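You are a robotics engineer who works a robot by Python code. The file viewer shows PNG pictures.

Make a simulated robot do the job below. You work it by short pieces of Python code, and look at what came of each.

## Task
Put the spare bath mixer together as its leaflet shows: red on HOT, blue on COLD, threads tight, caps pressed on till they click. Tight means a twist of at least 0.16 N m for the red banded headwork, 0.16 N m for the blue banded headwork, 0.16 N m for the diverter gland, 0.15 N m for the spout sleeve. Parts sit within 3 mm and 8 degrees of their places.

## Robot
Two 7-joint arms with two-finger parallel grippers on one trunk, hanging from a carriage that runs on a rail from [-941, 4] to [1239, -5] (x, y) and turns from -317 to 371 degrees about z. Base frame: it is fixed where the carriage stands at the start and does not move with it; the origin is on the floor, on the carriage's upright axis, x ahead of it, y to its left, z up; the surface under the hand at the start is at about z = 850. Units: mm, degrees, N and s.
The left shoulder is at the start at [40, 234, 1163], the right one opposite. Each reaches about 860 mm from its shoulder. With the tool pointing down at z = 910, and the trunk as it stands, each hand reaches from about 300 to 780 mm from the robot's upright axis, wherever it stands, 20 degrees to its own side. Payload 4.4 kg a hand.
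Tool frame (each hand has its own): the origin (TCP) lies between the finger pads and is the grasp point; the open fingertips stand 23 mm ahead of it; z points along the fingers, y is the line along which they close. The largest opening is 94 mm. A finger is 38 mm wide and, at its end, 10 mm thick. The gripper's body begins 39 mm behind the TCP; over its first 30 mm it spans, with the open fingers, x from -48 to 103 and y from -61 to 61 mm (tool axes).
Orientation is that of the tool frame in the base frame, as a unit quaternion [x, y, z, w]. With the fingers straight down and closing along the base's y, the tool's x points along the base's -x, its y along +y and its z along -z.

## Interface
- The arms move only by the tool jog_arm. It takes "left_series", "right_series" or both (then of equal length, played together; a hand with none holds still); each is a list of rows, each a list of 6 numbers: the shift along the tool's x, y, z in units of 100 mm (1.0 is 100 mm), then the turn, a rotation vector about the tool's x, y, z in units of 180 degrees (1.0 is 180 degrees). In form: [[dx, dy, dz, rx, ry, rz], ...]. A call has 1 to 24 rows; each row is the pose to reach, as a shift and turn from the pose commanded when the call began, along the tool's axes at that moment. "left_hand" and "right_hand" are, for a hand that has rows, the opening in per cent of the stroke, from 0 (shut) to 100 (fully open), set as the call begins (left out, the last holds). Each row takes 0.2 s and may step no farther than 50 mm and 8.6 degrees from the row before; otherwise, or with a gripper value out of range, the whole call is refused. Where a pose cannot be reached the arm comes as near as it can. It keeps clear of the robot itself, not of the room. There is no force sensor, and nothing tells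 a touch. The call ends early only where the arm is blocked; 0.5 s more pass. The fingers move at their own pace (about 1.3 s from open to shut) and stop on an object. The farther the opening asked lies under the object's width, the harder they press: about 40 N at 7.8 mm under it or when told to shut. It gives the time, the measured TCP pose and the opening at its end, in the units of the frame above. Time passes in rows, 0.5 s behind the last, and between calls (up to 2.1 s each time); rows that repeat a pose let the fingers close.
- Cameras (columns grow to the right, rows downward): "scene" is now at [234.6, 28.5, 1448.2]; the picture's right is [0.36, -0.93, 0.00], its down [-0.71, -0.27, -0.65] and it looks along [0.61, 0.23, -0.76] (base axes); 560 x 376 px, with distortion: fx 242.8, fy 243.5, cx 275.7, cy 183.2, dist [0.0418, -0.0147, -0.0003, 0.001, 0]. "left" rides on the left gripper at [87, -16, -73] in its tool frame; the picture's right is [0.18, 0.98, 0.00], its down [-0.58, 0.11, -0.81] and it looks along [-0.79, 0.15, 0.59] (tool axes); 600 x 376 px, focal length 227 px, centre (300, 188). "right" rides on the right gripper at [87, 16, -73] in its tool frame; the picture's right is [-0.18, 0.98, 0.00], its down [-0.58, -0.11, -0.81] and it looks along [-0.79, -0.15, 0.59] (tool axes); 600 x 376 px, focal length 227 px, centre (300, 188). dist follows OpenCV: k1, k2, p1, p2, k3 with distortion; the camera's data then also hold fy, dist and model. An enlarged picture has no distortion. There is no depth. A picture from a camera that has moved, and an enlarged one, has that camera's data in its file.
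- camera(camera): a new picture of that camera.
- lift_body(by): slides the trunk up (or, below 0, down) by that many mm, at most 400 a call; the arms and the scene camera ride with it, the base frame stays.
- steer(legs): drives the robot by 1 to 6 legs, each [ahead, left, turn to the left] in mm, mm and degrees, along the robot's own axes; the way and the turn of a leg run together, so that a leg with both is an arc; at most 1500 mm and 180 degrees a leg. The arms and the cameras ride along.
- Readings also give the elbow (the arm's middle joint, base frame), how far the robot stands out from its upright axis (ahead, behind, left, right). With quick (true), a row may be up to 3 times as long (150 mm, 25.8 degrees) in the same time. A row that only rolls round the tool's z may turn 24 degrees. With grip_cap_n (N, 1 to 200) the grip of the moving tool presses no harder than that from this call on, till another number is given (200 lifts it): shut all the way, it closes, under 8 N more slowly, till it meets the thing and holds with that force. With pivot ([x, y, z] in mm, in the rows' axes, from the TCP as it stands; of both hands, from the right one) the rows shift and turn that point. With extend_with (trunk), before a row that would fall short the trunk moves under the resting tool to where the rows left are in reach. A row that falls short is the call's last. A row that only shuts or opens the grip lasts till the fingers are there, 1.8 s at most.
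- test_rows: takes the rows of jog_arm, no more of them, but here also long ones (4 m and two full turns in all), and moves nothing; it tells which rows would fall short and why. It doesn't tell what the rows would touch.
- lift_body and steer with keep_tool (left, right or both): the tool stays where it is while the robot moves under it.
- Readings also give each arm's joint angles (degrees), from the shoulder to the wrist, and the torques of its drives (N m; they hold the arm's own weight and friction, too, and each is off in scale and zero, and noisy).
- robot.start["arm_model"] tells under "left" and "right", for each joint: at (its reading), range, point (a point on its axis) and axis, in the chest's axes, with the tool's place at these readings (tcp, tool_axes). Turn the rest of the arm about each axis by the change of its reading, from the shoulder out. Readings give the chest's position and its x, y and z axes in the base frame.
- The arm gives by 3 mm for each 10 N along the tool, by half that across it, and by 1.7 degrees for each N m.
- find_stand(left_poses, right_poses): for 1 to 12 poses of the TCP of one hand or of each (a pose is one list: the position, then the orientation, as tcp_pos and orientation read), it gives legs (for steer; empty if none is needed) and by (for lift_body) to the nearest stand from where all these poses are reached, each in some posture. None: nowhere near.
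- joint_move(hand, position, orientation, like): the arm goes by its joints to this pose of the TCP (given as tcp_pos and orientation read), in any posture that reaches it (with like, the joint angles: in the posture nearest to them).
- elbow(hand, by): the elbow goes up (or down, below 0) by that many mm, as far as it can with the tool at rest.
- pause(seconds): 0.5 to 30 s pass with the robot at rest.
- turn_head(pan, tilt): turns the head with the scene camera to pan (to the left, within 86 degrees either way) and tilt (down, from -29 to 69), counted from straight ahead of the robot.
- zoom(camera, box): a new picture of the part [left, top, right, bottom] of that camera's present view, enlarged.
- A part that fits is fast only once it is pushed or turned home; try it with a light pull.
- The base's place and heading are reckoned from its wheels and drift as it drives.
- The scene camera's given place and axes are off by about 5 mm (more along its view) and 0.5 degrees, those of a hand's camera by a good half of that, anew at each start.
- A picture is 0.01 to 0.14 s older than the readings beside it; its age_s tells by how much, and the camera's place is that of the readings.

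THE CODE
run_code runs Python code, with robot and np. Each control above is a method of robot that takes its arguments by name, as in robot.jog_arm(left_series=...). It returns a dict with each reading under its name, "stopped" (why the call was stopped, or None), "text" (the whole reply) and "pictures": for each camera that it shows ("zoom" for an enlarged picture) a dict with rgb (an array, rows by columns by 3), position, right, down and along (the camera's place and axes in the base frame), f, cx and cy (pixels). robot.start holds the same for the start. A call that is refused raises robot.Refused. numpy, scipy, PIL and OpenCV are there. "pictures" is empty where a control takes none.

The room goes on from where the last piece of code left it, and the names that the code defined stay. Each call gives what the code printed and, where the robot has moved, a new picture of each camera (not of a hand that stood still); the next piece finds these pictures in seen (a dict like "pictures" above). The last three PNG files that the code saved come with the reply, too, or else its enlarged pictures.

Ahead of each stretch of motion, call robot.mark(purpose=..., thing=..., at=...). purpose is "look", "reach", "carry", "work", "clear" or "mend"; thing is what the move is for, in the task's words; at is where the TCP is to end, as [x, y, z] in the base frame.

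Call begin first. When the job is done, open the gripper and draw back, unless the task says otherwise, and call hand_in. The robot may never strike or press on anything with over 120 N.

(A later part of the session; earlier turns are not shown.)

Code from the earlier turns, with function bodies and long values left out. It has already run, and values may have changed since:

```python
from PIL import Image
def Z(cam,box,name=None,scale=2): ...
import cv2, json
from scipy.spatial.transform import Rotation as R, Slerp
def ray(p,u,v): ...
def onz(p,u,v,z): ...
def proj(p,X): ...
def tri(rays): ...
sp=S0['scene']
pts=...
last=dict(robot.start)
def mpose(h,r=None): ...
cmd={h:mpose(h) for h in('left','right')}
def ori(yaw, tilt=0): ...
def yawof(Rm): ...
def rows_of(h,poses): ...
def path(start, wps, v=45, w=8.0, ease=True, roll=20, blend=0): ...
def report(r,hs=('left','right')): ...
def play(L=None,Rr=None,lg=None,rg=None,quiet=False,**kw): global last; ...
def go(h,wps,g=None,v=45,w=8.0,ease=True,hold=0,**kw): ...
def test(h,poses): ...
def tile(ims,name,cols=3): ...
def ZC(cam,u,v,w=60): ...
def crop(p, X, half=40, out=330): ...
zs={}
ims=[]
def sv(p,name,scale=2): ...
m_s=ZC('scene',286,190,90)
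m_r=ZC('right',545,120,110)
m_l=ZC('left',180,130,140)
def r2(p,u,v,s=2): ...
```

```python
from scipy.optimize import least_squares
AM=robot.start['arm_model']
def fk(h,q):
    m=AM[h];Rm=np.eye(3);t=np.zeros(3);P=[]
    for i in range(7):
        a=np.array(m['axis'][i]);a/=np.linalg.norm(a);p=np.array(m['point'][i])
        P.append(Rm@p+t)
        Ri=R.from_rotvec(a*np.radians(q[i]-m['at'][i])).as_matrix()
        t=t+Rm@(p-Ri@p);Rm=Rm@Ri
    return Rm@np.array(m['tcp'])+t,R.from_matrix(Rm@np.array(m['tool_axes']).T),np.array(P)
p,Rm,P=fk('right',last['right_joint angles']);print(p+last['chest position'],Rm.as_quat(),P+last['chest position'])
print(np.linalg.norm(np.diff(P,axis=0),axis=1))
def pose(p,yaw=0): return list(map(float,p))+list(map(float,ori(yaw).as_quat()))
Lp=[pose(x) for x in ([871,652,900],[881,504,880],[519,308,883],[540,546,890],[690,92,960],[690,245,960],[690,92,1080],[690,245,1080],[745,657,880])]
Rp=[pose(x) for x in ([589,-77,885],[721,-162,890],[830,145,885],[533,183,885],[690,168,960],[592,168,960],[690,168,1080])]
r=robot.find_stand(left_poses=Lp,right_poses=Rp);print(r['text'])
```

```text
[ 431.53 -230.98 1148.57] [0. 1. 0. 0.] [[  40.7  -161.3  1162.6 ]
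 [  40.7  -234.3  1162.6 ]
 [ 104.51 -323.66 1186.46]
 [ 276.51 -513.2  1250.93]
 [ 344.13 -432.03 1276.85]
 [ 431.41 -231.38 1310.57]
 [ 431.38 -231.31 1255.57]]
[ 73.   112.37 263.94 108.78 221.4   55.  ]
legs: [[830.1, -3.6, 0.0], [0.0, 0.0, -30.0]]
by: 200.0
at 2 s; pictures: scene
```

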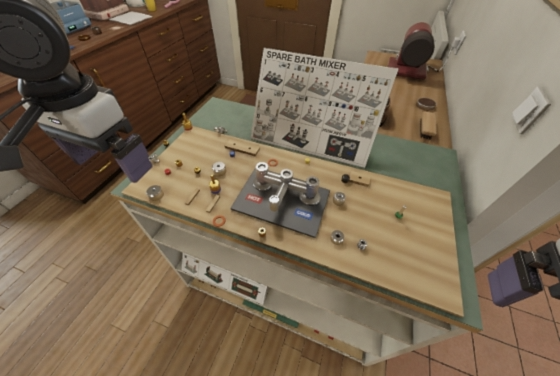

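```python
def rodr(a,t):
    K=np.array([[0,-a[2],a[1]],[a[2],0,-a[0]],[-a[1],a[0],0]]);return np.eye(3)+np.sin(t)*K+(1-np.cos(t))*K@K
AX={h:np.array([np.array(a)/np.linalg.norm(a) for a in AM[h]['axis']]) for h in AM}
PT={h:np.array(AM[h]['point']) for h in AM}
def fkj(h,q):
    m=AM[h];Rm=np.eye(3);t=np.zeros(3);P=[];A=[]
    for i in range(7):
        a=AX[h][i];p=PT[h][i]
        P.append(Rm@p+t);A.append(Rm@a)
        Ri=rodr(a,np.radians(q[i]-m['at'][i]))
        t=t+Rm@(p-Ri@p);Rm=Rm@Ri
    X=Rm@np.array(m['tcp'])+t;P=np.array(P);A=np.array(A)
    J=np.r_[np.cross(A,X-P).T,A.T*200]
    return X,Rm@np.array(m['tool_axes']).T,P,J
RNG=np.array(AM['left']['range'])
def ik(h,X,Rm,q0,it=40):
    q=np.array(q0,float);Rm=Rm.as_matrix()
    lo,hi=RNG[:,0]+2,RNG[:,1]-2
    for k in range(it):
        x,Rr_,P,J=fkj(h,q)
        e=np.r_[X-x,200*cv2.Rodrigues(Rm@Rr_.T)[0].ravel()]
        Ji=J.T@np.linalg.inv(J@J.T+100*np.eye(6))
        g=(np.exp(-(q-lo)/10)-np.exp(-(hi-q)/10))*0.15*(k<it-8)
        dq=Ji@e+(np.eye(7)-Ji@J)@g
        dq*=min(1,0.4/np.abs(dq).max())
        q=np.clip(q+np.degrees(dq),lo,hi)
    return q,np.linalg.norm(e),min((q-RNG[:,0]).min(),(RNG[:,1]-q).min()),P
def tochest(X,Rm,st):
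    x,hd,z=st;Rc=R.from_euler('z',hd,degrees=True)
    return Rc.inv().apply(np.array(X)-[x,0,z]),Rc.inv()*Rm
T={k:np.r_[onz(sp,u,v,868)[:2],885] for k,(u,v) in pts.items()}
for k,y in dict(hot=245,mid=168,cold=92).items(): T[k]=np.array([690,y,962.]);T[k+'U']=np.array([690,y,1070.])
T['spout']=np.array([592,168,962.])
q0={h:last[h+'_joint angles'] for h in('left','right')}
Lk='seat2 washer1 washer2 jumper1 jumper2 blueHW redHW shr1 shr2 handle1 handle2 redcap bluecap hot cold hotU coldU'.split()
Rk='spring seat1 green gland black yellow sleeve washer2 mid midU cold spout'.split()
for st in [(250,20,1162),(300,20,1162),(300,10,1162),(300,20,1262),(300,30,1262),(350,20,1262),(300,5,1262),(350,10,1312)]:
    out=[]
    for h,ks in(('left',Lk),('right',Rk)):
        for k in ks:
            q,e,m,P=ik(h,*tochest(T[k],ori(st[1]),st),q0[h])
            if e>3 or m<15: out.append(f'{h[0]}:{k} e{e:.0f} m{m:.0f}')
    print(st,out)
```

```text
(250, 20, 1162) ['l:seat2 e28 m2', 'l:washer1 e9 m2', 'l:washer2 e240 m2', 'l:jumper1 e18 m2', 'l:jumper2 e169 m2', 'l:blueHW e15 m2', 'l:redHW e386 m2', 'l:shr1 e75 m2', 'l:shr2 e0 m12', 'l:handle1 e249 m2', 'l:handle2 e43 m2', 'l:redcap e0 m3', 'l:bluecap e167 m2', 'l:hot e111 m2', 'l:cold e237 m2', 'l:hotU e72 m2', 'l:coldU e205 m2', 'r:spring e18 m2', 'r:sleeve e0 m6']
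(300, 20, 1162) ['l:seat2 e0 m4', 'l:washer1 e2 m2', 'l:washer2 e194 m2', 'l:jumper1 e0 m4', 'l:jumper2 e99 m2', 'l:blueHW e0 m3', 'l:redHW e207 m2', 'l:shr1 e26 m2', 'l:handle1 e222 m2', 'l:handle2 e0 m3', 'l:redcap e0 m8', 'l:bluecap e110 m2', 'l:hot e73 m2', 'l:cold e208 m2', 'l:hotU e33 m2', 'l:coldU e173 m2', 'r:spring e68 m2', 'r:green e0 m7', 'r:sleeve e14 m2']
(300, 10, 1162) ['l:seat2 e0 m14', 'l:washer1 e59 m2', 'l:washer2 e102 m2', 'l:jumper1 e0 m13', 'l:jumper2 e10 m2', 'l:blueHW e0 m11', 'l:redHW e191 m2', 'l:shr1 e0 m7', 'l:handle1 e116 m2', 'l:bluecap e11 m2', 'l:hot e0 m2', 'l:cold e135 m2', 'l:hotU e0 m7', 'l:coldU e96 m2', 'r:spring e19 m2', 'r:seat1 e0 m14', 'r:green e0 m15', 'r:sleeve e0 m6', 'r:washer2 e0 m13']
(300, 20, 1262) ['l:seat2 e101 m2', 'l:washer1 e113 m2', 'l:washer2 e270 m2', 'l:jumper1 e91 m2', 'l:jumper2 e210 m2', 'l:blueHW e95 m2', 'l:redHW e365 m2', 'l:shr1 e133 m2', 'l:shr2 e14 m2', 'l:handle1 e302 m2', 'l:handle2 e119 m2', 'l:redcap e69 m2', 'l:bluecap e203 m2', 'l:hot e142 m2', 'l:cold e265 m2', 'l:hotU e68 m2', 'l:coldU e205 m2', 'r:spring e0 m4', 'r:sleeve e0 m10']
(300, 30, 1262) ['l:seat2 e174 m2', 'l:washer1 e151 m2', 'l:washer2 e348 m2', 'l:jumper1 e166 m2', 'l:jumper2 e285 m2', 'l:blueHW e160 m2', 'l:redHW e458 m2', 'l:shr1 e211 m2', 'l:shr2 e67 m2', 'l:handle1 e388 m2', 'l:handle2 e184 m2', 'l:redcap e132 m2', 'l:bluecap e287 m2', 'l:hot e218 m2', 'l:cold e331 m2', 'l:hotU e154 m2', 'l:coldU e275 m2', 'r:spring e24 m2', 'r:green e0 m11', 'r:sleeve e0 m5']
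(350, 20, 1262) ['l:seat2 e66 m2', 'l:washer1 e115 m2', 'l:washer2 e235 m2', 'l:jumper1 e58 m2', 'l:jumper2 e162 m2', 'l:blueHW e73 m2', 'l:redHW e288 m2', 'l:shr1 e99 m2', 'l:shr2 e0 m4', 'l:handle1 e244 m2', 'l:handle2 e77 m2', 'l:redcap e34 m2', 'l:bluecap e159 m2', 'l:hot e114 m2', 'l:cold e246 m2', 'l:hotU e36 m2', 'l:coldU e181 m2', 'r:spring e19 m2', 'r:green e0 m9', 'r:sleeve e0 m6']
(300, 5, 1262) ['l:seat2 e0 m2', 'l:washer1 e87 m2', 'l:washer2 e155 m2', 'l:jumper1 e6 m2', 'l:jumper2 e113 m2', 'l:blueHW e28 m2', 'l:redHW e220 m2', 'l:shr1 e41 m2', 'l:handle1 e183 m2', 'l:redcap e0 m8', 'l:bluecap e88 m2', 'l:hot e29 m2', 'l:cold e165 m2', 'l:hotU e0 m8', 'l:coldU e94 m2', 'r:spring e0 m12', 'r:seat1 e0 m13', 'r:washer2 e0 m2']
(350, 10, 1312) ['l:seat2 e88 m2', 'l:washer1 e176 m2', 'l:washer2 e217 m2', 'l:jumper1 e91 m2', 'l:jumper2 e171 m2', 'l:blueHW e113 m2', 'l:redHW e267 m2', 'l:shr1 e112 m2', 'l:handle1 e224 m2', 'l:handle2 e93 m2', 'l:redcap e59 m2', 'l:bluecap e151 m2', 'l:hot e101 m2', 'l:cold e228 m2', 'l:hotU e0 m2', 'l:coldU e146 m2', 'r:spring e0 m11', 'r:seat1 e0 m14', 'r:washer2 e0 m10']
at 2 s; pictures: none, as the robot has not moved
```

```python
rng=np.random.default_rng(0)
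st=(0,0,1162)
for s in range(14):
    q,e,m,P=ik('left',*tochest([430,230,1150],ori(0),st),rng.uniform(RNG[:,0],RNG[:,1]),80)
    if e<2: print(q,m,P[3])
q0['left']=[110,52,89,117,71,-98,113]
print(ik('left',*tochest([430,230,1150],ori(0),st),q0['left']))
```

```text
[ 120.16   51.93 -101.41  117.69  -67.96   92.75 -115.58] 22.250221173086288 [263.7  510.3  122.63]
[ 121.54   51.75 -103.14  117.69  -67.51   91.84 -115.95] 23.16053475135257 [261.8  509.6  127.56]
[-41.95 133.06  55.38 117.68 119.25 -79.85  58.24] 13.94289471137617 [236.73 490.41 192.25]
[114.99  52.38 -94.93 117.68 110.42 -96.12  65.73] 18.88035855001135 [270.75 511.99 104.4 ]
(array([156.68, -21.  , 145.  , 119.63,  44.1 ,  59.52, 137.88]), np.float64(93.6618256235508), np.float64(2.0), array([[ 40.  , 161.4 ,   0.  ],
       [ 40.  , 234.3 ,   0.  ],
       [ 81.63, 194.04,  96.32],
       [204.63, 116.93, 316.83],
       [284.05, 182.38, 281.62],
       [403.98, 324.63, 161.63],
       [407.66, 318.92, 107.06]]))
at 2 s; pictures: none, as the robot has not moved
```

```python
q0['left']=[115,52,-95,117.7,-69,96,-114]
for st in [(250,20,1162),(300,20,1162),(250,20,1212),(280,25,1162),(300,20,1212),(300,15,1262),(300,20,1262),(330,20,1262),(300,25,1262),(350,15,1312)]:
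    out=[]
    for h,ks in(('left',Lk),('right',Rk)):
        for k in ks:
            q,e,m,P=ik(h,*tochest(T[k],ori(st[1]),st),q0[h])
            if e>3 or m<15: out.append(f'{h[0]}:{k} e{e:.0f} m{m:.0f}')
    print(st,out)
st=(300,20,1212)
for h,ks in(('left',Lk),('right',Rk)):
    for k in ks:
        q,e,m,P=ik(h,*tochest(T[k],ori(st[1]),st),q0[h]);print(h,k,q.round(),round(e),round(m),P[3].round())
```

```text
(250, 20, 1162) ['l:washer1 e0 m10', 'l:jumper2 e23 m2', 'l:redHW e100 m11', 'l:handle1 e38 m9', 'l:handle2 e0 m9', 'r:spring e18 m2', 'r:sleeve e0 m6']
(300, 20, 1162) ['l:washer1 e1 m2', 'l:jumper2 e0 m3', 'l:redHW e75 m2', 'l:handle1 e0 m12', 'l:handle2 e0 m12', 'r:spring e68 m2', 'r:green e0 m7', 'r:sleeve e14 m2']
(250, 20, 1212) ['l:washer1 e0 m14', 'l:jumper2 e36 m2', 'l:redHW e106 m11', 'l:handle1 e39 m10', 'l:handle2 e0 m8', 'r:spring e0 m4', 'r:sleeve e0 m10']
(280, 25, 1162) ['l:washer1 e0 m9', 'l:jumper2 e3 m2', 'l:redHW e90 m11', 'l:handle1 e15 m7', 'l:handle2 e0 m14', 'r:spring e74 m2', 'r:green e0 m8', 'r:sleeve e22 m2']
code10:26: RuntimeWarning: divide by zero encountered in scalar divide
  dq*=min(1,0.4/np.abs(dq).max())
(300, 20, 1212) ['l:washer1 e0 m6', 'l:jumper2 e3 m2', 'l:redHW e77 m2', 'l:handle1 e0 m8', 'l:handle2 e0 m11', 'r:spring e31 m2', 'r:green e0 m11', 'r:sleeve e0 m4']
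(300, 15, 1262) ['l:washer1 e0 m9', 'l:jumper2 e20 m2', 'l:redHW e84 m2', 'l:handle1 e0 m5', 'l:handle2 e0 m7', 'r:spring e0 m7', 'r:sleeve e0 m13']
(300, 20, 1262) ['l:washer1 e0 m12', 'l:jumper2 e14 m2', 'l:redHW e91 m2', 'l:handle1 e5 m2', 'l:handle2 e0 m10', 'r:spring e0 m4', 'r:sleeve e0 m10']
(330, 20, 1262) ['l:washer1 e0 m7', 'l:jumper2 e1 m2', 'l:redHW e68 m2', 'l:handle1 e0 m12', 'l:handle2 e0 m11', 'r:spring e7 m2', 'r:green e0 m12', 'r:sleeve e0 m7']
(300, 25, 1262) ['l:washer1 e0 m15', 'l:jumper2 e15 m2', 'l:redHW e100 m12', 'l:handle1 e25 m2', 'l:handle2 e0 m13', 'r:spring e5 m2', 'r:green e0 m14', 'r:sleeve e0 m7']
(350, 15, 1312) ['l:washer1 e0 m9', 'l:jumper2 e13 m2', 'l:redHW e98 m2', 'l:handle1 e0 m12', 'l:handle2 e0 m7', 'r:spring e0 m9', 'r:sleeve e0 m15']
left seat2 [  83.   57. -106.   90.  -94.   67. -145.] 0 27 [265. 533. -38.]
left washer1 [  78.   54. -113.  138. -120.   74.  -91.] 0 6 [275. 521. -62.]
left washer2 [  83.   21. -107.   87.  -96.   70. -112.] 0 40 [397. 339. -52.]
left jumper1 [  83.   55. -107.  102. -100.   68. -130.] 0 40 [276. 524. -39.]
left jumper2 [  78.   45.  -98.   54.  -87.   72. -170.] 3 2 [320. 476. -63.]
left blueHW [  82.   53. -109.  117. -107.   70. -112.] 0 27 [285. 516. -44.]
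left redHW [  76.   16.  -96.    4.  -79.   76. -170.] 77 2 [381. 372. -79.]
left shr1 [  83.   46. -107.  101.  -99.   69. -123.] 0 40 [318. 483. -44.]
left shr2 [  83.   76. -110.  112. -103.   66. -140.] 0 32 [159. 590. -26.]
left handle1 [  79.   19.  -99.   35.  -86.   74. -164.] 0 8 [396. 329. -77.]
left handle2 [  82.   60. -106.   79.  -90.   67. -161.] 0 11 [249. 544. -38.]
left redcap [  83.   64. -108.   98.  -97.   67. -145.] 0 27 [227. 559. -33.]
left bluecap [  83.   35. -105.   83.  -94.   70. -131.] 0 41 [361. 424. -50.]
left hot [  92.   31. -108.  113.  -95.   74.  -98.] 0 31 [376. 402.   4.]
left cold [  93.    9. -107.  108.  -93.   73.  -81.] 0 32 [414. 266.   7.]
left hotU [ 104.   32. -104.  115.  -81.   79. -100.] 0 29 [365. 408.  75.]
left coldU [ 105.   11. -102.  110.  -79.   77.  -84.] 0 34 [403. 273.  88.]
right spring [  73.   46. -114.  142. -127.   81.  -74.] 31 2 [ 306. -482.  -96.]
right seat1 [  78.   -1. -109.  114. -109.   78.  -61.] 0 22 [ 404. -199.  -86.]
right green [  76.   67. -108.  133. -116.   72. -110.] 0 11 [ 205. -568.  -51.]
right gland [  80.   38. -108.  121. -110.   74.  -92.] 0 23 [ 347. -441.  -64.]
right black [  81.   39. -105.  107. -104.   72. -108.] 0 37 [ 345. -446.  -58.]
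right yellow [  81.   17. -104.   82.  -97.   73. -113.] 0 40 [ 401. -318.  -65.]
right sleeve [  76.   32. -114.  140. -122.   80.  -67.] 0 4 [ 359. -411.  -91.]
right washer2 [  80.    2. -103.   71.  -95.   74. -109.] 0 25 [ 408. -217.  -72.]
right mid [  90.   13. -105.  106.  -94.   76.  -87.] 0 36 [ 411. -292.   -7.]
right midU [ 102.   14. -100.  108.  -81.   80.  -88.] 0 35 [ 403. -298.   71.]
right cold [  90.   25. -106.  119.  -97.   76.  -85.] 0 25 [ 393. -364.   -7.]
right spout [  90.    7. -105.  117.  -97.   76.  -69.] 0 27 [ 415. -248.   -7.]
at 2 s; pictures: none, as the robot has not moved
```

```python
from scipy.ndimage import map_coordinates, gaussian_filter1d
SIZE={'scene':(560,376),'left':(600,376),'right':(600,376)}
CAL={c:np.zeros(6) for c in SIZE}   # t (camera axes, mm), w (camera axes, rad)
def camR(p):
    M=np.c_[p['right'],p['down'],p['along']];U,_,V=np.linalg.svd(M);return U@V
def cal(p,c=None):
    c=CAL[p['cam']] if c is None else c
    M=camR(p);q=dict(p);q['position']=np.array(p['position'])+M@c[:3]
    M=M@R.from_rotvec(c[3:6]).as_matrix();q['right'],q['down'],q['along']=M.T
    return q
def full(cam):
    p=robot.camera(camera=cam)['pictures'][cam];p['cam']=cam;return p
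def zoomat(cam,X,half,f=None,minw=60):
    f=f or full(cam);g=cal(f)
    d=(np.array(X)-g['position'])@g['along']
    if d<10: return None
    u,v=proj(g,X);W,H=SIZE[cam]
    if not(0<u<W and 0<v<H): return None
    rr=np.linalg.norm(np.array(X)-g['position'])/d
    w=min(max(minw,2*half*f['f']/d*W/H*rr**0.5),W)
    p=ZC(cam,u,v,w);p['cam']=cam;return p
def edgepts(p,uv,nrm,chan,rng_=8,sign=0,sig=1.0):
    s=np.arange(-rng_,rng_+0.01,0.25)
    P=uv[:,None,:]+s[None,:,None]*nrm[:,None,:]
    t=np.c_[-nrm[:,1],nrm[:,0]]
    I=sum(map_coordinates(chan,[P[...,1]+k*t[:,1:2]-0.5,P[...,0]+k*t[:,0:1]-0.5],order=1,mode='nearest') for k in(-1,0,1))/3
    G=gaussian_filter1d(I,sig*4,axis=1,order=1,mode='nearest')*4
    G=np.abs(G) if sign==0 else G*sign
    i=G.argmax(1);g=G[np.arange(len(i)),i]
    E=uv+s[i][:,None]*nrm
    H,W=chan.shape
    ok=(i>1)&(i<len(s)-2)&(E[:,0]>2)&(E[:,0]<W-2)&(E[:,1]>2)&(E[:,1]<H-2)
    return E,g*ok
def findlabel(p,col):
    a=p['rgb'].astype(float)
    ch=a[...,0]-(a[...,1]+a[...,2])/2 if col=='hot' else a[...,2]-(a[...,0]+a[...,1])/2
    m=(ch>(45 if col=='hot' else 30)).astype(np.uint8)
    if col=='hot': m&=(np.abs(a[...,1]-a[...,2])<22).astype(np.uint8)
    cs,_=cv2.findContours(m,cv2.RETR_EXTERNAL,cv2.CHAIN_APPROX_NONE)
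    if not cs: return None
    c=max(cs,key=cv2.contourArea);hull=cv2.convexHull(c)
    if cv2.contourArea(c)<400: return None
    q=cv2.approxPolyDP(hull,0.03*cv2.arcLength(hull,True),True)[:,0].astype(float)+0.5
    if len(q)!=4: return None
    ctr=q.mean(0);L=[]
    for i in range(4):
        A,B=q[i],q[(i+1)%4];t=(B-A)/np.linalg.norm(B-A);n=np.array([-t[1],t[0]])
        if n@(A-ctr)<0:n=-n
        uv=A+np.linspace(.12,.88,30)[:,None]*(B-A)
        E,g=edgepts(p,uv,np.tile(n,(30,1)),ch,4,-1);E=E[g>0.4*np.median(g)]
        if len(E)<15: return None
        c0=E.mean(0);nn=np.linalg.svd(E-c0)[2][1];L.append((nn,nn@c0))
    return np.array([np.linalg.solve([L[i-1][0],L[i][0]],[L[i-1][1],L[i][1]]) for i in range(4)])
def findhole(p,X):
    a=p['rgb'].astype(float).mean(2);g=cal(p);u,v=proj(g,X);d=(X-g['position'])@g['along'];s=p['f']/d
    Y,Xx=np.mgrid[:a.shape[0],:a.shape[1]];near=np.hypot(Xx-u,Y-v)<14*s
    if near.sum()<50: return None
    bg=np.median(a[near]);m=((a<0.62*bg)&near).astype(np.uint8)
    cs,_=cv2.findContours(m,cv2.RETR_EXTERNAL,cv2.CHAIN_APPROX_NONE)
    best=None
    for c in cs:
        if len(c)<12: continue
        (x,y),(w,h),an=cv2.fitEllipse(c)
        if abs(cv2.contourArea(c)/(np.pi*w*h/4)-1)<0.06 and 5<max(w,h)/s<13: best=np.array([x+.5,y+.5])
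    return best
FEAT={}
for n,y0,y1 in(('cold',68,116),('hot',220,268)):
    for i,(x,y) in enumerate([(613,y0),(635,y0),(635,y1),(613,y1)]): FEAT[f'{n}{i}']=np.array([x,y,868.])
for n,(u,v) in dict(h0=(233,145.5),h1=(248.5,149.5),h2=(360,178.5)).items(): FEAT[n]=onz(sp,u,v,872)
print(FEAT)
OBS=[];EPOCH=0;NV=0
def record(cam,show=None):
    global NV
    NV+=1;f=full(cam);got=[];ims=[]
    for n in('cold','hot'):
        C=np.array([FEAT[f'{n}{i}'] for i in range(4)])
        p=zoomat(cam,C.mean(0),30,f)
        if p is None: continue
        q=findlabel(p,n);im=p['rgb'].copy()
        if q is not None:
            W=np.array([onz(cal(p),u,v,C[0,2]) for u,v in q]);sh=W.mean(0)-C.mean(0)
            D=np.linalg.norm((W-sh)[:,None]-C[None],axis=2)
            if D.min(0).max()<2.5 and np.linalg.norm(sh)<20:
                for i in range(4): OBS.append(dict(f=f'{n}{i}',p={k:v for k,v in p.items() if k!='rgb'},uv=q[D[:,i].argmin()],ep=EPOCH,view=NV))
                got.append((n,sh.round(1)))
                for u,v in q: cv2.circle(im,(int(u),int(v)),3,(0,255,0),1)
        ims.append(im)
    for n in('h0','h1','h2'):
        p=zoomat(cam,FEAT[n],15,f)
        if p is None: continue
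        q=findhole(p,FEAT[n]);im=p['rgb'].copy()
        if q is not None:
            OBS.append(dict(f=n,p={k:v for k,v in p.items() if k!='rgb'},uv=q,ep=EPOCH,view=NV));got.append((n,(onz(cal(p),*q,FEAT[n][2])-FEAT[n]).round(1)));cv2.circle(im,(int(q[0]),int(q[1])),3,(0,255,0),1)
        ims.append(im)
    print(cam,NV,got)
    if show and ims: tile(ims,show,3)
record('scene','a');record('left','b');record('right','c')
```

```text
{'cold0': array([613.,  68., 868.]), 'cold1': array([635.,  68., 868.]), 'cold2': array([635., 116., 868.]), 'cold3': array([613., 116., 868.]), 'hot0': array([613., 220., 868.]), 'hot1': array([635., 220., 868.]), 'hot2': array([635., 268., 868.]), 'hot3': array([613., 268., 868.]), 'h0': array([807.31, 411.51, 872.  ]), 'h1': array([807.86, 350.48, 872.  ]), 'h2': array([809.02, -37.21, 872.  ])}
scene 1 [('cold', array([-3.8, -0.7,  0. ])), ('hot', array([-3.1,  0.8,  0. ])), ('h0', array([ 8.8, -1. ,  0. ])), ('h1', array([ 7.9, -1. ,  0. ])), ('h2', array([4.9, 0.7, 0. ]))]
left 2 [('cold', array([ 3.4, -0.2,  0. ])), ('h0', array([13. , -5.5,  0. ])), ('h1', array([12.2, -4.2,  0. ]))]
right 3 [('cold', array([-0.6, -1.3,  0. ]))]
at 2 s; pictures: a.png, b.png, c.png
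```

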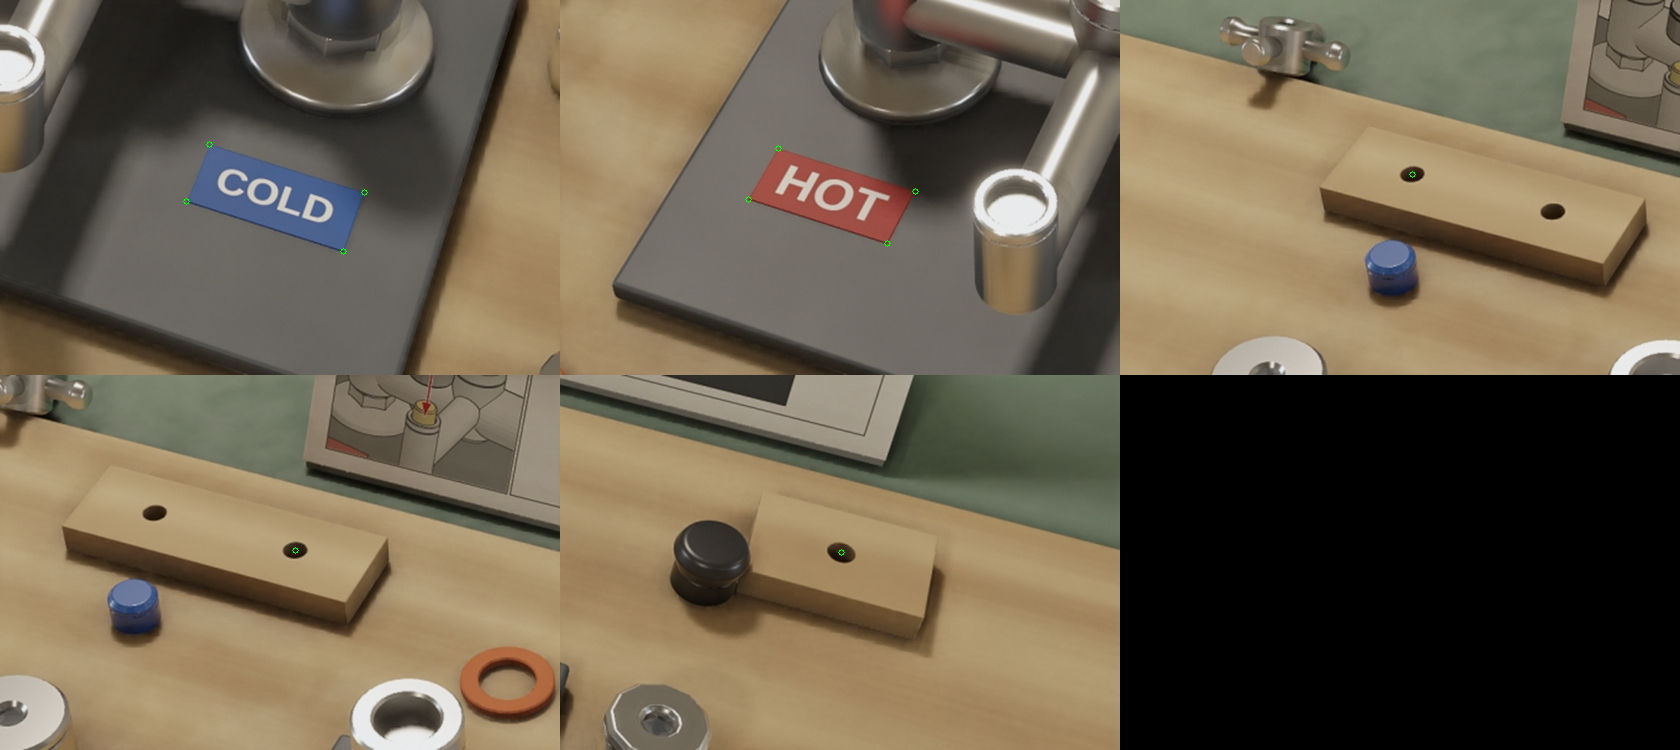

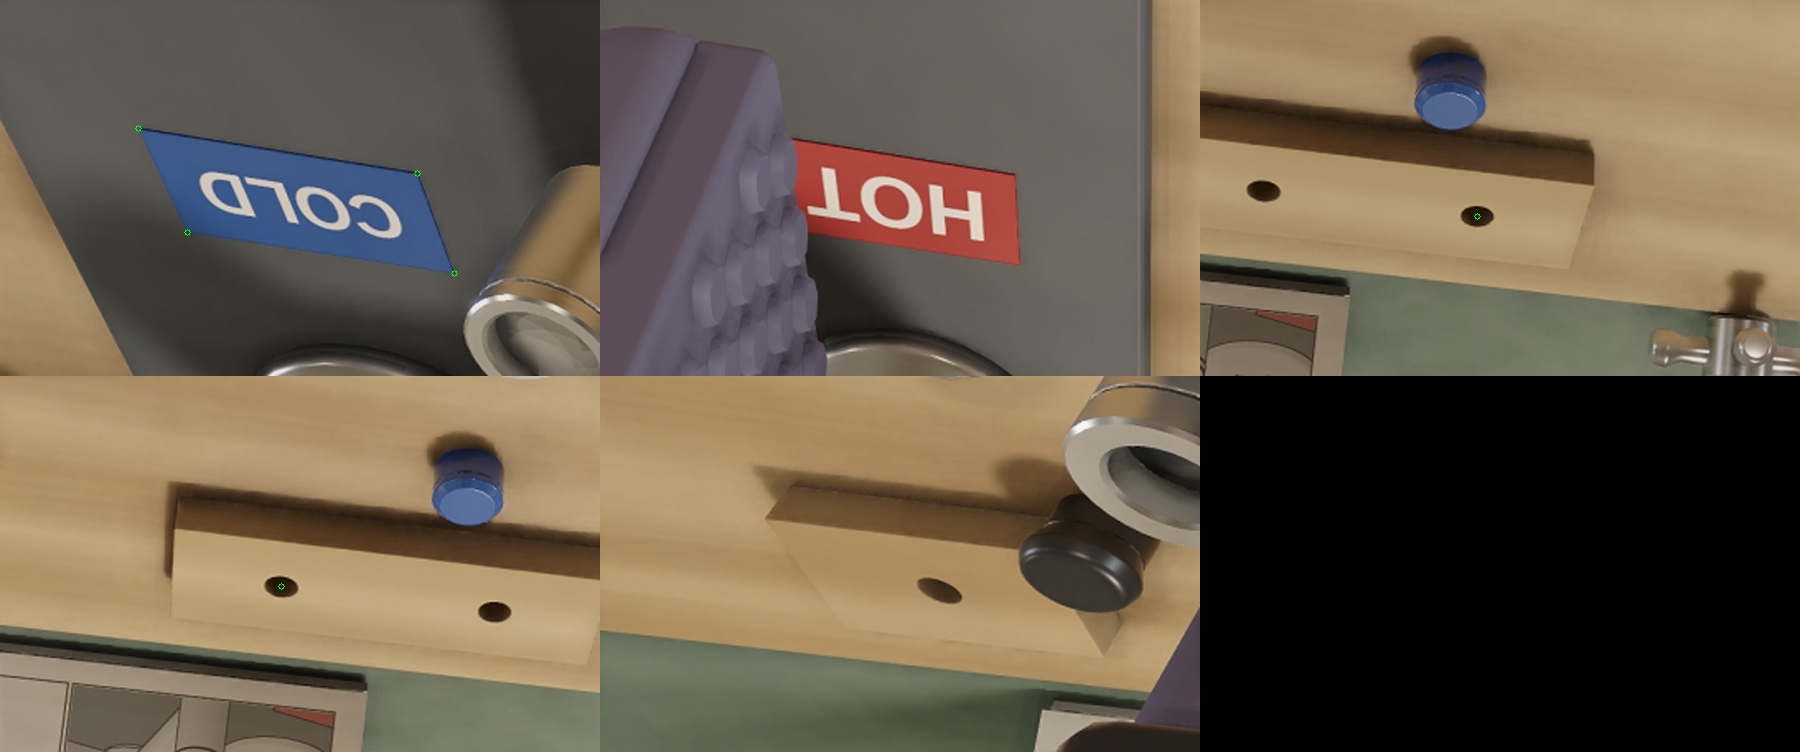

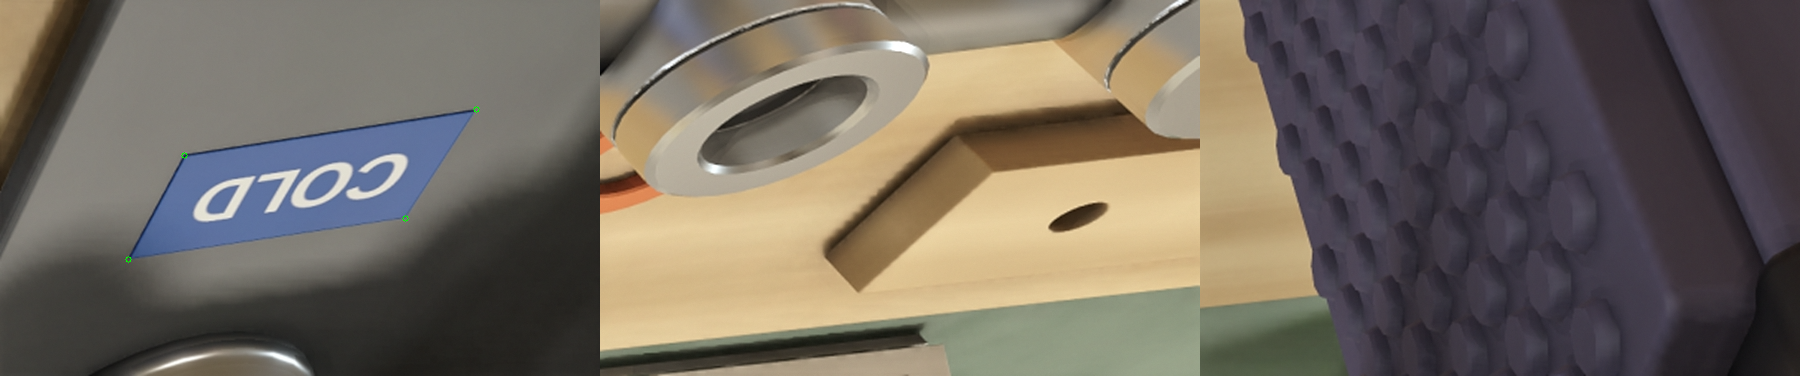

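```python
for n,d in dict(h0=(10,-3),h1=(10,-3),h2=(5,0)).items(): FEAT[n][:2]+=d
def findhole(p,X):
    a=p['rgb'].astype(float).mean(2);g=cal(p);u,v=proj(g,X);d=(X-g['position'])@g['along'];s=p['f']/d
    Y,Xx=np.mgrid[:a.shape[0],:a.shape[1]];near=np.hypot(Xx-u,Y-v)<17*s
    if near.sum()<50: return None
    bg=np.median(a[near]);m=((a<0.74*bg)&near).astype(np.uint8)
    cs,_=cv2.findContours(m,cv2.RETR_EXTERNAL,cv2.CHAIN_APPROX_NONE)
    best=None
    for c in cs:
        if len(c)<12: continue
        (x,y),(w,h),an=cv2.fitEllipse(c)
        if w*h>0 and abs(cv2.contourArea(c)/(np.pi*w*h/4)-1)<0.04 and 6<max(w,h)/s<16:
            W=np.array([onz(g,a_+.5,b_+.5,X[2]) for a_,b_ in c[::2,0]])[:,:2];rad=np.linalg.norm(W-(W.max(0)+W.min(0))/2,axis=1)
            if rad.std()<0.45 and 3<rad.mean()<5.5: best=np.array([x+.5,y+.5])
    return best
OBS.clear();record('scene');record('left');record('right')
tgt=[390,480,1150]
robot.mark(purpose='reach',thing='valve seat',at=tgt)
r=robot.joint_move(hand='left',position=tgt,orientation=list(map(float,ori(20).as_quat())),like=[112,85,-92,110,110,-96,20]);last=r
cmd['left']=(np.array(tgt,float),ori(20));report(r);print(r['text'])
record('left')
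```

```text
scene 4 [('cold', array([-3.8, -0.7,  0. ])), ('hot', array([-3.1,  0.8,  0. ])), ('h0', array([-1.,  2.,  0.])), ('h1', array([-2. ,  1.8,  0. ])), ('h2', array([-0.3,  0.7,  0. ]))]
left 5 [('cold', array([ 3.4, -0.2,  0. ])), ('h0', array([ 2.8, -2.5,  0. ])), ('h1', array([ 2.2, -1.2,  0. ])), ('h2', array([4.4, 5. , 0. ]))]
right 6 [('cold', array([-0.6, -1.3,  0. ])), ('h1', array([-3. , -6.7,  0. ]))]
left t 8.5 pos [ 390.   479.5 1149.6] yaw 19.9 dev [ 0.  -0.5 -0.4] [-0.13  0.09 -0.08] grip 93.9 q [140.1, 81.9, -119.8, 110.2, 103.4, -106.3, 48.3] tq [8.93, -14.45, 8.53, -1.59, 0.1, 0.07, 0.0]
right t 8.5 pos [ 429.2 -229.7 1150. ] yaw -0.2 dev [-0.8  0.3  0. ] [ 0.23  0.   -0.23] grip 93.8 q [110.4, 52.6, -89.3, 117.6, -71.0, 99.0, -113.4] tq [16.56, -3.33, 7.59, -2.88, 0.01, -0.03, 0.12]
time: 8.5
left_tcp_pos: [390.0, 479.5, 1149.6]
left_orientation: [-0.173, 0.985, -0.001, -0.001]
left_grip_width: 93.9
left_joint angles: [140.1, 81.9, -119.8, 110.2, 103.4, -106.3, 48.3]
left_joint torques: [8.93, -14.45, 8.53, -1.59, 0.1, 0.07, 0.0]
left_elbow: [104.6, 601.0, 1212.1]
right_tcp_pos: [429.2, -229.7, 1150.0]
right_orientation: [0.002, 1.0, 0.002, 0.0]
right_grip_width: 93.8
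right_joint angles: [110.4, 52.6, -89.3, 117.6, -71.0, 99.0, -113.4]
right_joint torques: [16.56, -3.33, 7.59, -2.88, 0.01, -0.03, 0.12]
right_elbow: [274.7, -514.1, 1249.6]
trunk travel left (down, up): [-300.0, 470.0]
robot x, y, heading: [0.2, 2.9, -0.0]
stands out: [481.0, 94.0, 672.0, 580.0]
chest position: [-0.6, 0.1, 1161.7]
chest axes: [[1.0, 0.0, 0.0], [0.0, 1.0, 0.0], [0.0, 0.0, 1.0]]
head pan, tilt: [20.9, 49.4]
left 7 [('hot', array([ 2.9, -1.6,  0. ]))]
at 8 s; pictures: scene, left, 073_zoom.png, 074_zoom.png, 075_zoom.png
```

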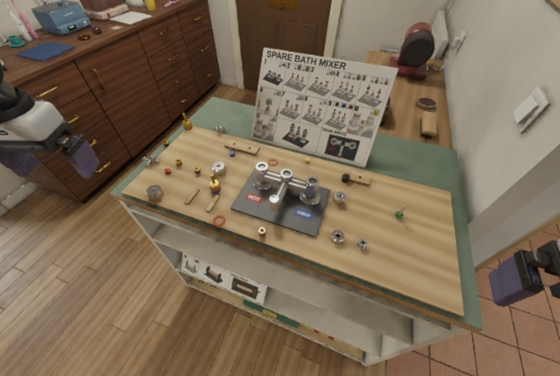

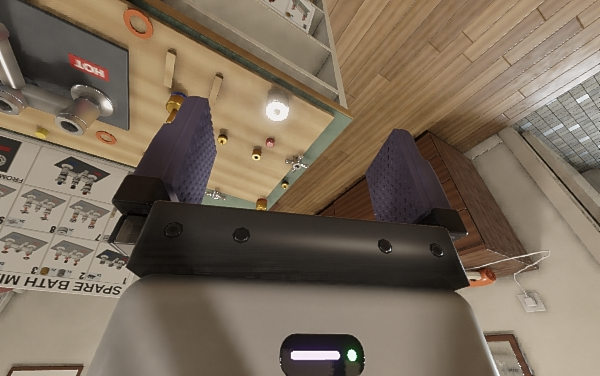

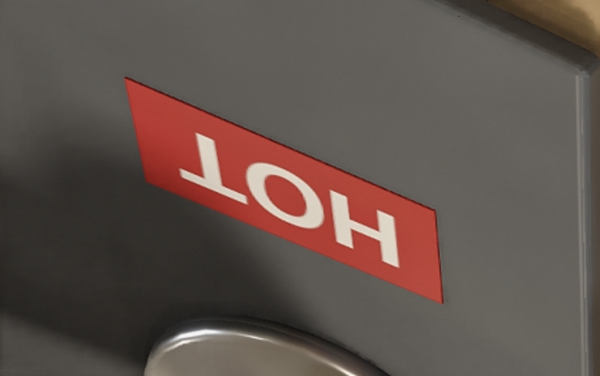

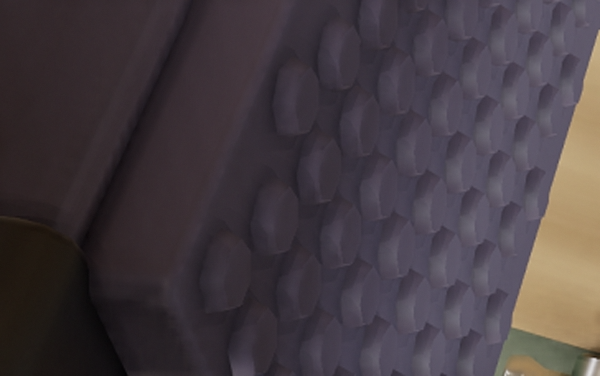

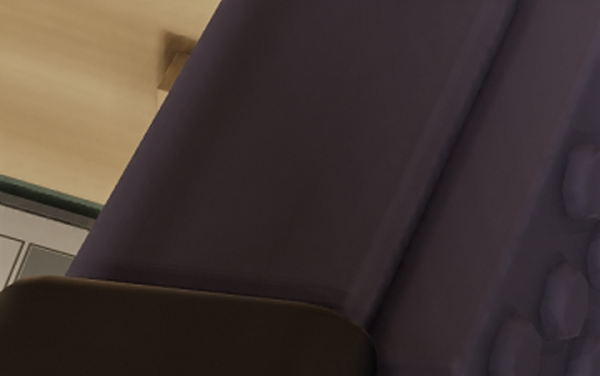

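```python
ims=[];zl={}
for k in zs: zs[k]['cam']='scene'
zs['handle2']=zoomat('scene',onz(sp,*pts['handle2'],858),30)
fl=full('left')
for k in('handle2','handle1','jumper2','redHW','seat2','jumper1','redcap'):
    X=onz(sp,*pts[k],866);p=zoomat('left',X,30,fl,40);zl[k]=p
    ims.append(crop(p,X,45,400)[::-1,::-1])
ims.append(crop(zs['handle2'],onz(sp,*pts['handle2'],866),40,400))
tile(ims,'a',4)
fz={}
fz['l1']=ZC('left',185,150,200);fz['l2']=ZC('left',410,175,200);fz['r1']=ZC('right',190,175,200);fz['r2']=ZC('right',415,150,200)
tile([fz[k]['rgb'] for k in fz],'b',2)
```

```text
at 8 s; pictures: a.png, b.png
```

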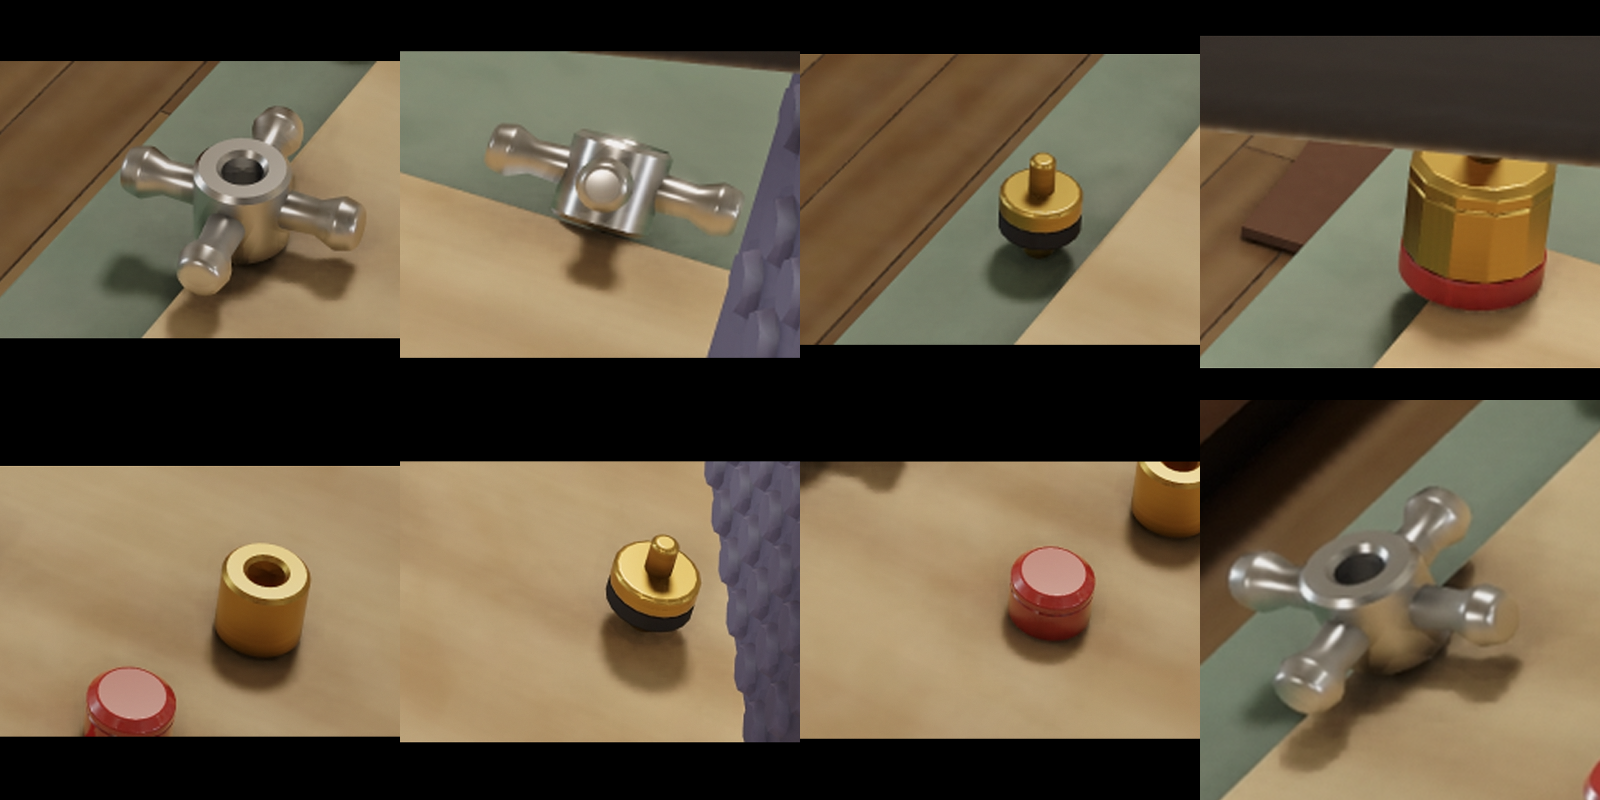

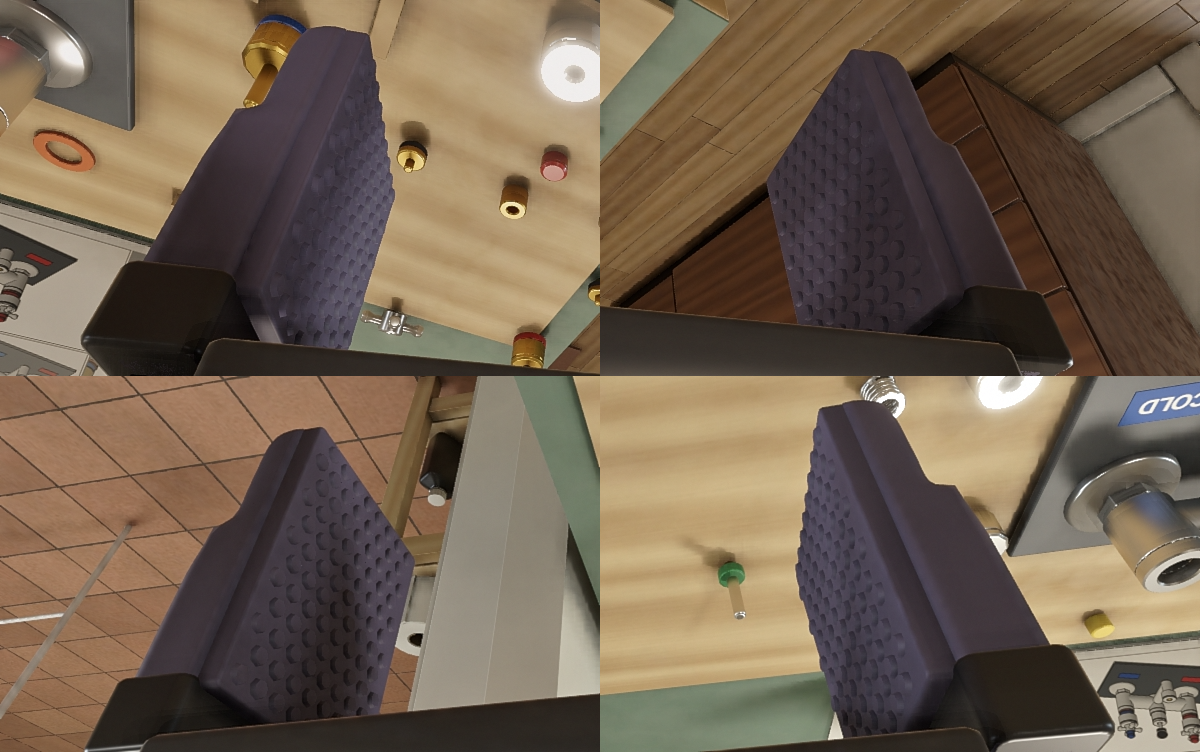

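```python
robot.mark(purpose='reach',thing='spring and valve seats',at=[660,-230,1150])
r=robot.steer(legs=[[230,0,0]]);print(r['text'])
r=robot.turn_head(pan=25,tilt=62);last=r
for h in cmd: cmd[h]=mpose(h)
EPOCH=1
record('scene');record('left');record('right')
sv(full('scene'),'a')
```

```text
time: 10.6
left_tcp_pos: [618.9, 482.5, 1150.3]
left_orientation: [-0.177, 0.984, -0.002, 0.001]
left_grip_width: 93.9
left_joint angles: [140.2, 81.9, -119.7, 110.2, 103.4, -106.4, 48.3]
left_joint torques: [8.51, -14.57, 8.42, -1.8, 0.12, -0.13, 0.0]
left_elbow: [330.0, 601.9, 1213.9]
right_tcp_pos: [666.6, -229.0, 1149.5]
right_orientation: [-0.004, 1.0, 0.001, 0.001]
right_grip_width: 93.8
right_joint angles: [110.4, 52.6, -89.3, 117.6, -71.0, 99.0, -113.3]
right_joint torques: [17.12, -2.96, 7.63, -3.0, 0.04, 0.02, 0.11]
right_elbow: [511.3, -511.8, 1250.6]
trunk travel left (down, up): [-299.0, 471.0]
robot x, y, heading: [237.0, -2.9, 0.4]
stands out: [482.0, 94.0, 672.0, 580.0]
chest position: [232.9, -0.9, 1161.6]
chest axes: [[1.0, 0.0077, 0.0003], [-0.0077, 1.0, 0.0], [-0.0003, 0.0, 1.0]]
head pan, tilt: [20.9, 49.4]
scene 8 [('cold', array([-4.4, -0.5,  0. ])), ('hot', array([-3.7,  2. ,  0. ])), ('h0', array([1., 4., 0.])), ('h1', array([0.2, 3.7, 0. ])), ('h2', array([ 2. , -0.2,  0. ]))]
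left 9 [('h1', array([ 2.7, -0.4,  0. ]))]
right 10 [('h2', array([0.4, 0.6, 0. ]))]
at 12 s; pictures: scene, right, left, a.png
```

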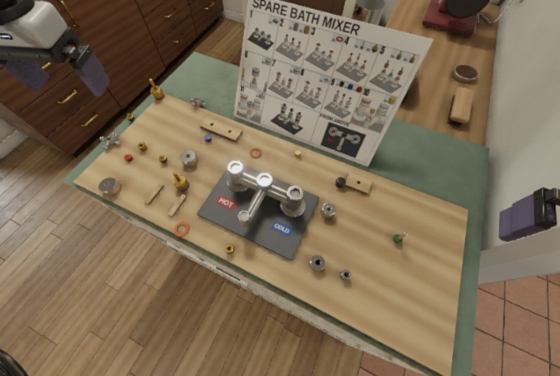

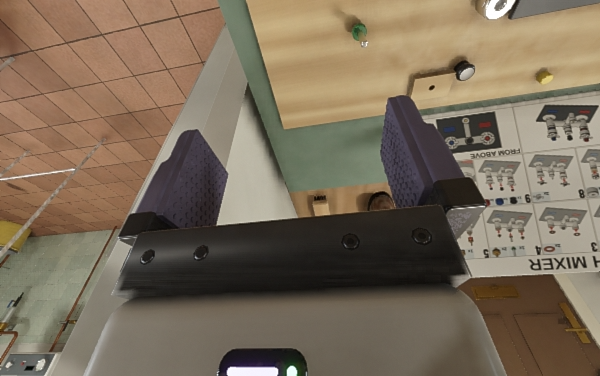

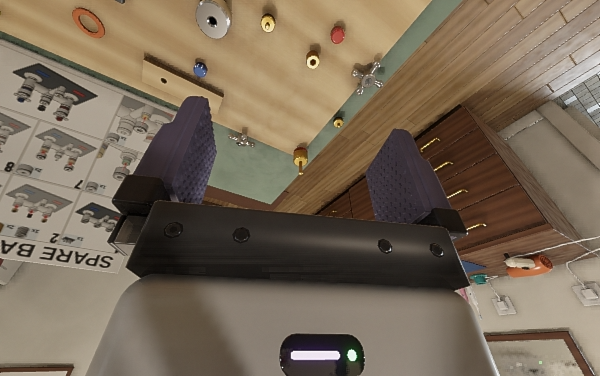

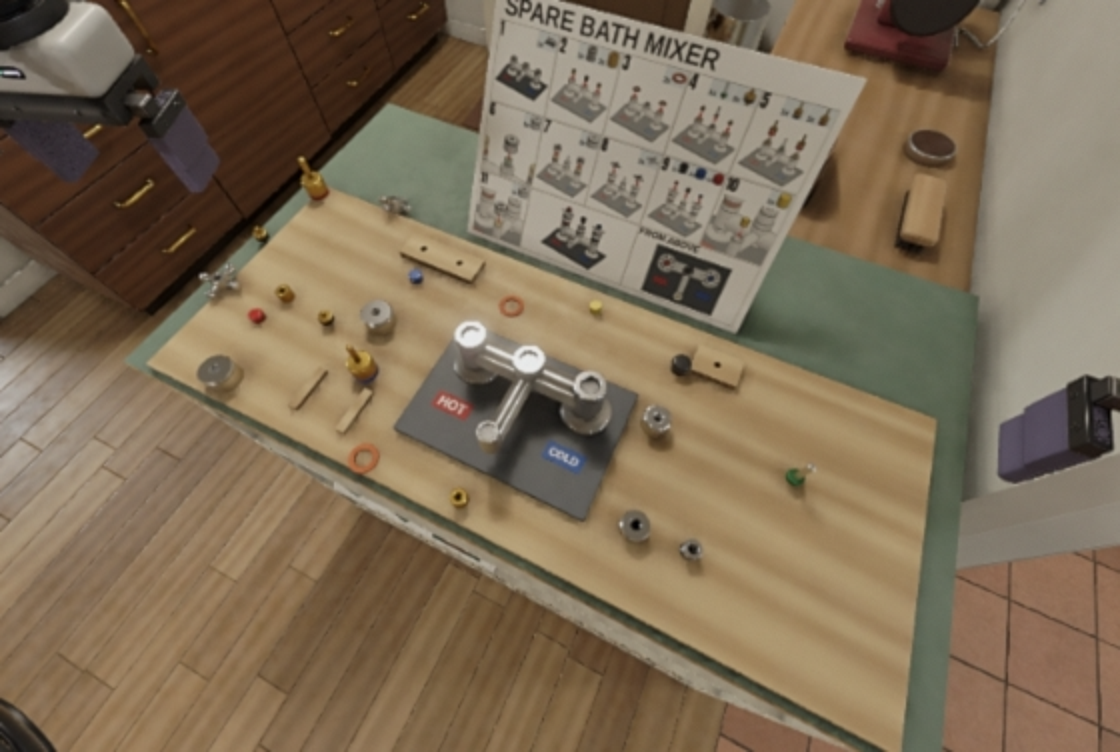

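```python
EP={0:np.zeros(3),1:np.zeros(3)}
def toep(X,e):  # reference (current epoch) -> coordinates as reckoned in epoch e
    c,s=np.cos(e[2]),np.sin(e[2]);d=np.array(X,float)-[700,170,0]
    return np.array([700+c*d[0]-s*d[1]+e[0],170+s*d[0]+c*d[1]+e[1],d[2]])
def BA(verbose=True,viewsig=(0.25,0.0006)):
    fs=sorted({o['f'] for o in OBS});cams=list(CAL);eps=[e for e in sorted({o['ep'] for o in OBS}) if e!=EPOCH];vs=sorted({o['view'] for o in OBS})
    x0=np.r_[np.concatenate([FEAT[f] for f in fs]),np.concatenate([CAL[c] for c in cams]),np.concatenate([EP.get(e,np.zeros(3)) for e in eps]),np.zeros(6*len(vs))]
    a=3*len(fs);b=a+18;c_=b+3*len(eps)
    fi=np.array([fs.index(o['f']) for o in OBS]);ci=np.array([cams.index(o['p']['cam']) for o in OBS]);vi=np.array([vs.index(o['view']) for o in OBS])
    ei=np.array([eps.index(o['ep']) if o['ep'] in eps else len(eps) for o in OBS])
    M=np.array([camR(o['p']) for o in OBS]);P=np.array([o['p']['position'] for o in OBS])
    xy=np.array([[(o['uv'][0]-o['p']['cx'])/o['p']['f'],(o['uv'][1]-o['p']['cy'])/o['p']['f'],1] for o in OBS]);xy/=np.linalg.norm(xy,axis=1)[:,None]
    wt=np.array([o.get('w',1) for o in OBS])
    def geo(x):
        F=x[:a].reshape(-1,3)[fi];C=x[a:b].reshape(-1,6)[ci];E=np.r_[x[b:c_].reshape(-1,3),[[0,0,0]]][ei];V=x[c_:].reshape(-1,6)[vi]
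        d=F-[700,170,0];co,si=np.cos(E[:,2]),np.sin(E[:,2])
        F=np.c_[700+co*d[:,0]-si*d[:,1]+E[:,0],170+si*d[:,0]+co*d[:,1]+E[:,1],d[:,2]]
        Xc=np.einsum('nji,nj->ni',M,F-P)-C[:,:3]-V[:,:3];Xc=R.from_rotvec(C[:,3:]+V[:,3:]).inv().apply(Xc)
        return np.cross(Xc,xy),np.linalg.norm(Xc,axis=1)
    def res(x):
        e,d=geo(x);C=x[a:b].reshape(-1,6)
        sg=np.array([[5,5,7,.009,.009,.009],[3,3,3,.005,.005,.005],[3,3,3,.005,.005,.005]])
        return np.r_[(e*(wt/(0.08+d*0.0003))[:,None]).ravel(),(C/sg).ravel(),(x[b:c_].reshape(-1,3)/[4,4,.008]).ravel(),(x[c_:].reshape(-1,6)/np.repeat(viewsig,3)).ravel(),(x[:a]-x0[:a])/100]
    s=least_squares(res,x0,x_scale='jac');x=s.x
    sd=np.sqrt(np.diag(np.linalg.inv(s.jac.T@s.jac)))
    for i,f in enumerate(fs): FEAT[f]=x[3*i:3*i+3].copy()
    for i,c in enumerate(cams):
        CAL[c]=x[a+6*i:a+6*i+6].copy()
        if verbose: print(c,CAL[c][:3],np.degrees(CAL[c][3:]),'sd',sd[a+6*i:a+6*i+3],np.degrees(sd[a+6*i+3:a+6*i+6]))
    for i,e in enumerate(eps): EP[e]=x[b+3*i:b+3*i+3].copy()
    EP[EPOCH]=np.zeros(3)
    e,d=geo(x);e=np.linalg.norm(e,axis=1)
    if verbose:
        print('cost',s.cost,'n',len(OBS),'rms',np.sqrt((e**2).mean()).round(3),'worst',[(OBS[i]['f'],OBS[i]['view'],e[i].round(2)) for i in np.argsort(-e)[:4]],{k:(v[:2],round(np.degrees(v[2]),2)) for k,v in EP.items()})
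        V=x[c_:].reshape(-1,6);print('view max',np.abs(V[:,:3]).max().round(2),np.degrees(np.abs(V[:,3:]).max()).round(3))
        print({f:FEAT[f] for f in fs})
BA()
fs_=full('scene');zs1={};ims=[]
for k in('spring','seat1','seat2','washer1','washer2'):
    X=onz(cal(zs[k]),*proj(zs[k],onz(sp,*pts[k],858)),866);zs1[k]=zoomat('scene',X,25,fs_,50);ims.append(zs1[k]['rgb'])
for k,X in dict(hot=[690,245,938],mid=[690,168,938],cold=[690,92,938],spout=[592,168,938]).items():
    zs1[k]=zoomat('scene',X,25,fs_,50);ims.append(zs1[k]['rgb'])
tile(ims,'a',3)
sv(ZC('scene',300,50,90),'b');sv(ZC('scene',365,62,90),'c')
```

```text
scene [ 0.85  0.04 14.86] [ 0.3   0.27 -0.1 ] sd [2.62 2.84 2.17] [0.19 0.2  0.14]
left [-0.77  1.26 -2.23] [ 0.05 -0.01 -0.01] sd [1.97 2.2  2.18] [0.16 0.19 0.13]
right [0.57 1.61 1.38] [-0.19  0.04  0.07] sd [2.45 2.16 2.48] [0.24 0.19 0.17]
cost 6.336483193383348 n 40 rms 0.074 worst [('h1', 4, np.float64(0.16)), ('h2', 8, np.float64(0.14)), ('h2', 4, np.float64(0.13)), ('h1', 8, np.float64(0.12))] {0: (array([ 0.34, -0.12]), np.float64(0.03)), 1: (array([0., 0.]), np.float64(0.0))}
view max 0.13 0.018
{'cold0': array([614.55,  66.62, 870.06]), 'cold1': array([636.79,  66.5 , 870.13]), 'cold2': array([636.93, 114.86, 870.2 ]), 'cold3': array([614.7 , 114.94, 870.1 ]), 'h0': array([821.3 , 405.16, 871.99]), 'h1': array([821.18, 345.13, 871.91]), 'h2': array([819.16, -35.41, 871.96]), 'hot0': array([615.14, 217.09, 870.27]), 'hot1': array([637.32, 216.96, 870.3 ]), 'hot2': array([637.54, 265.19, 870.38]), 'hot3': array([615.36, 265.31, 870.28])}
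at 12 s; pictures: a.png, b.png, c.png
```

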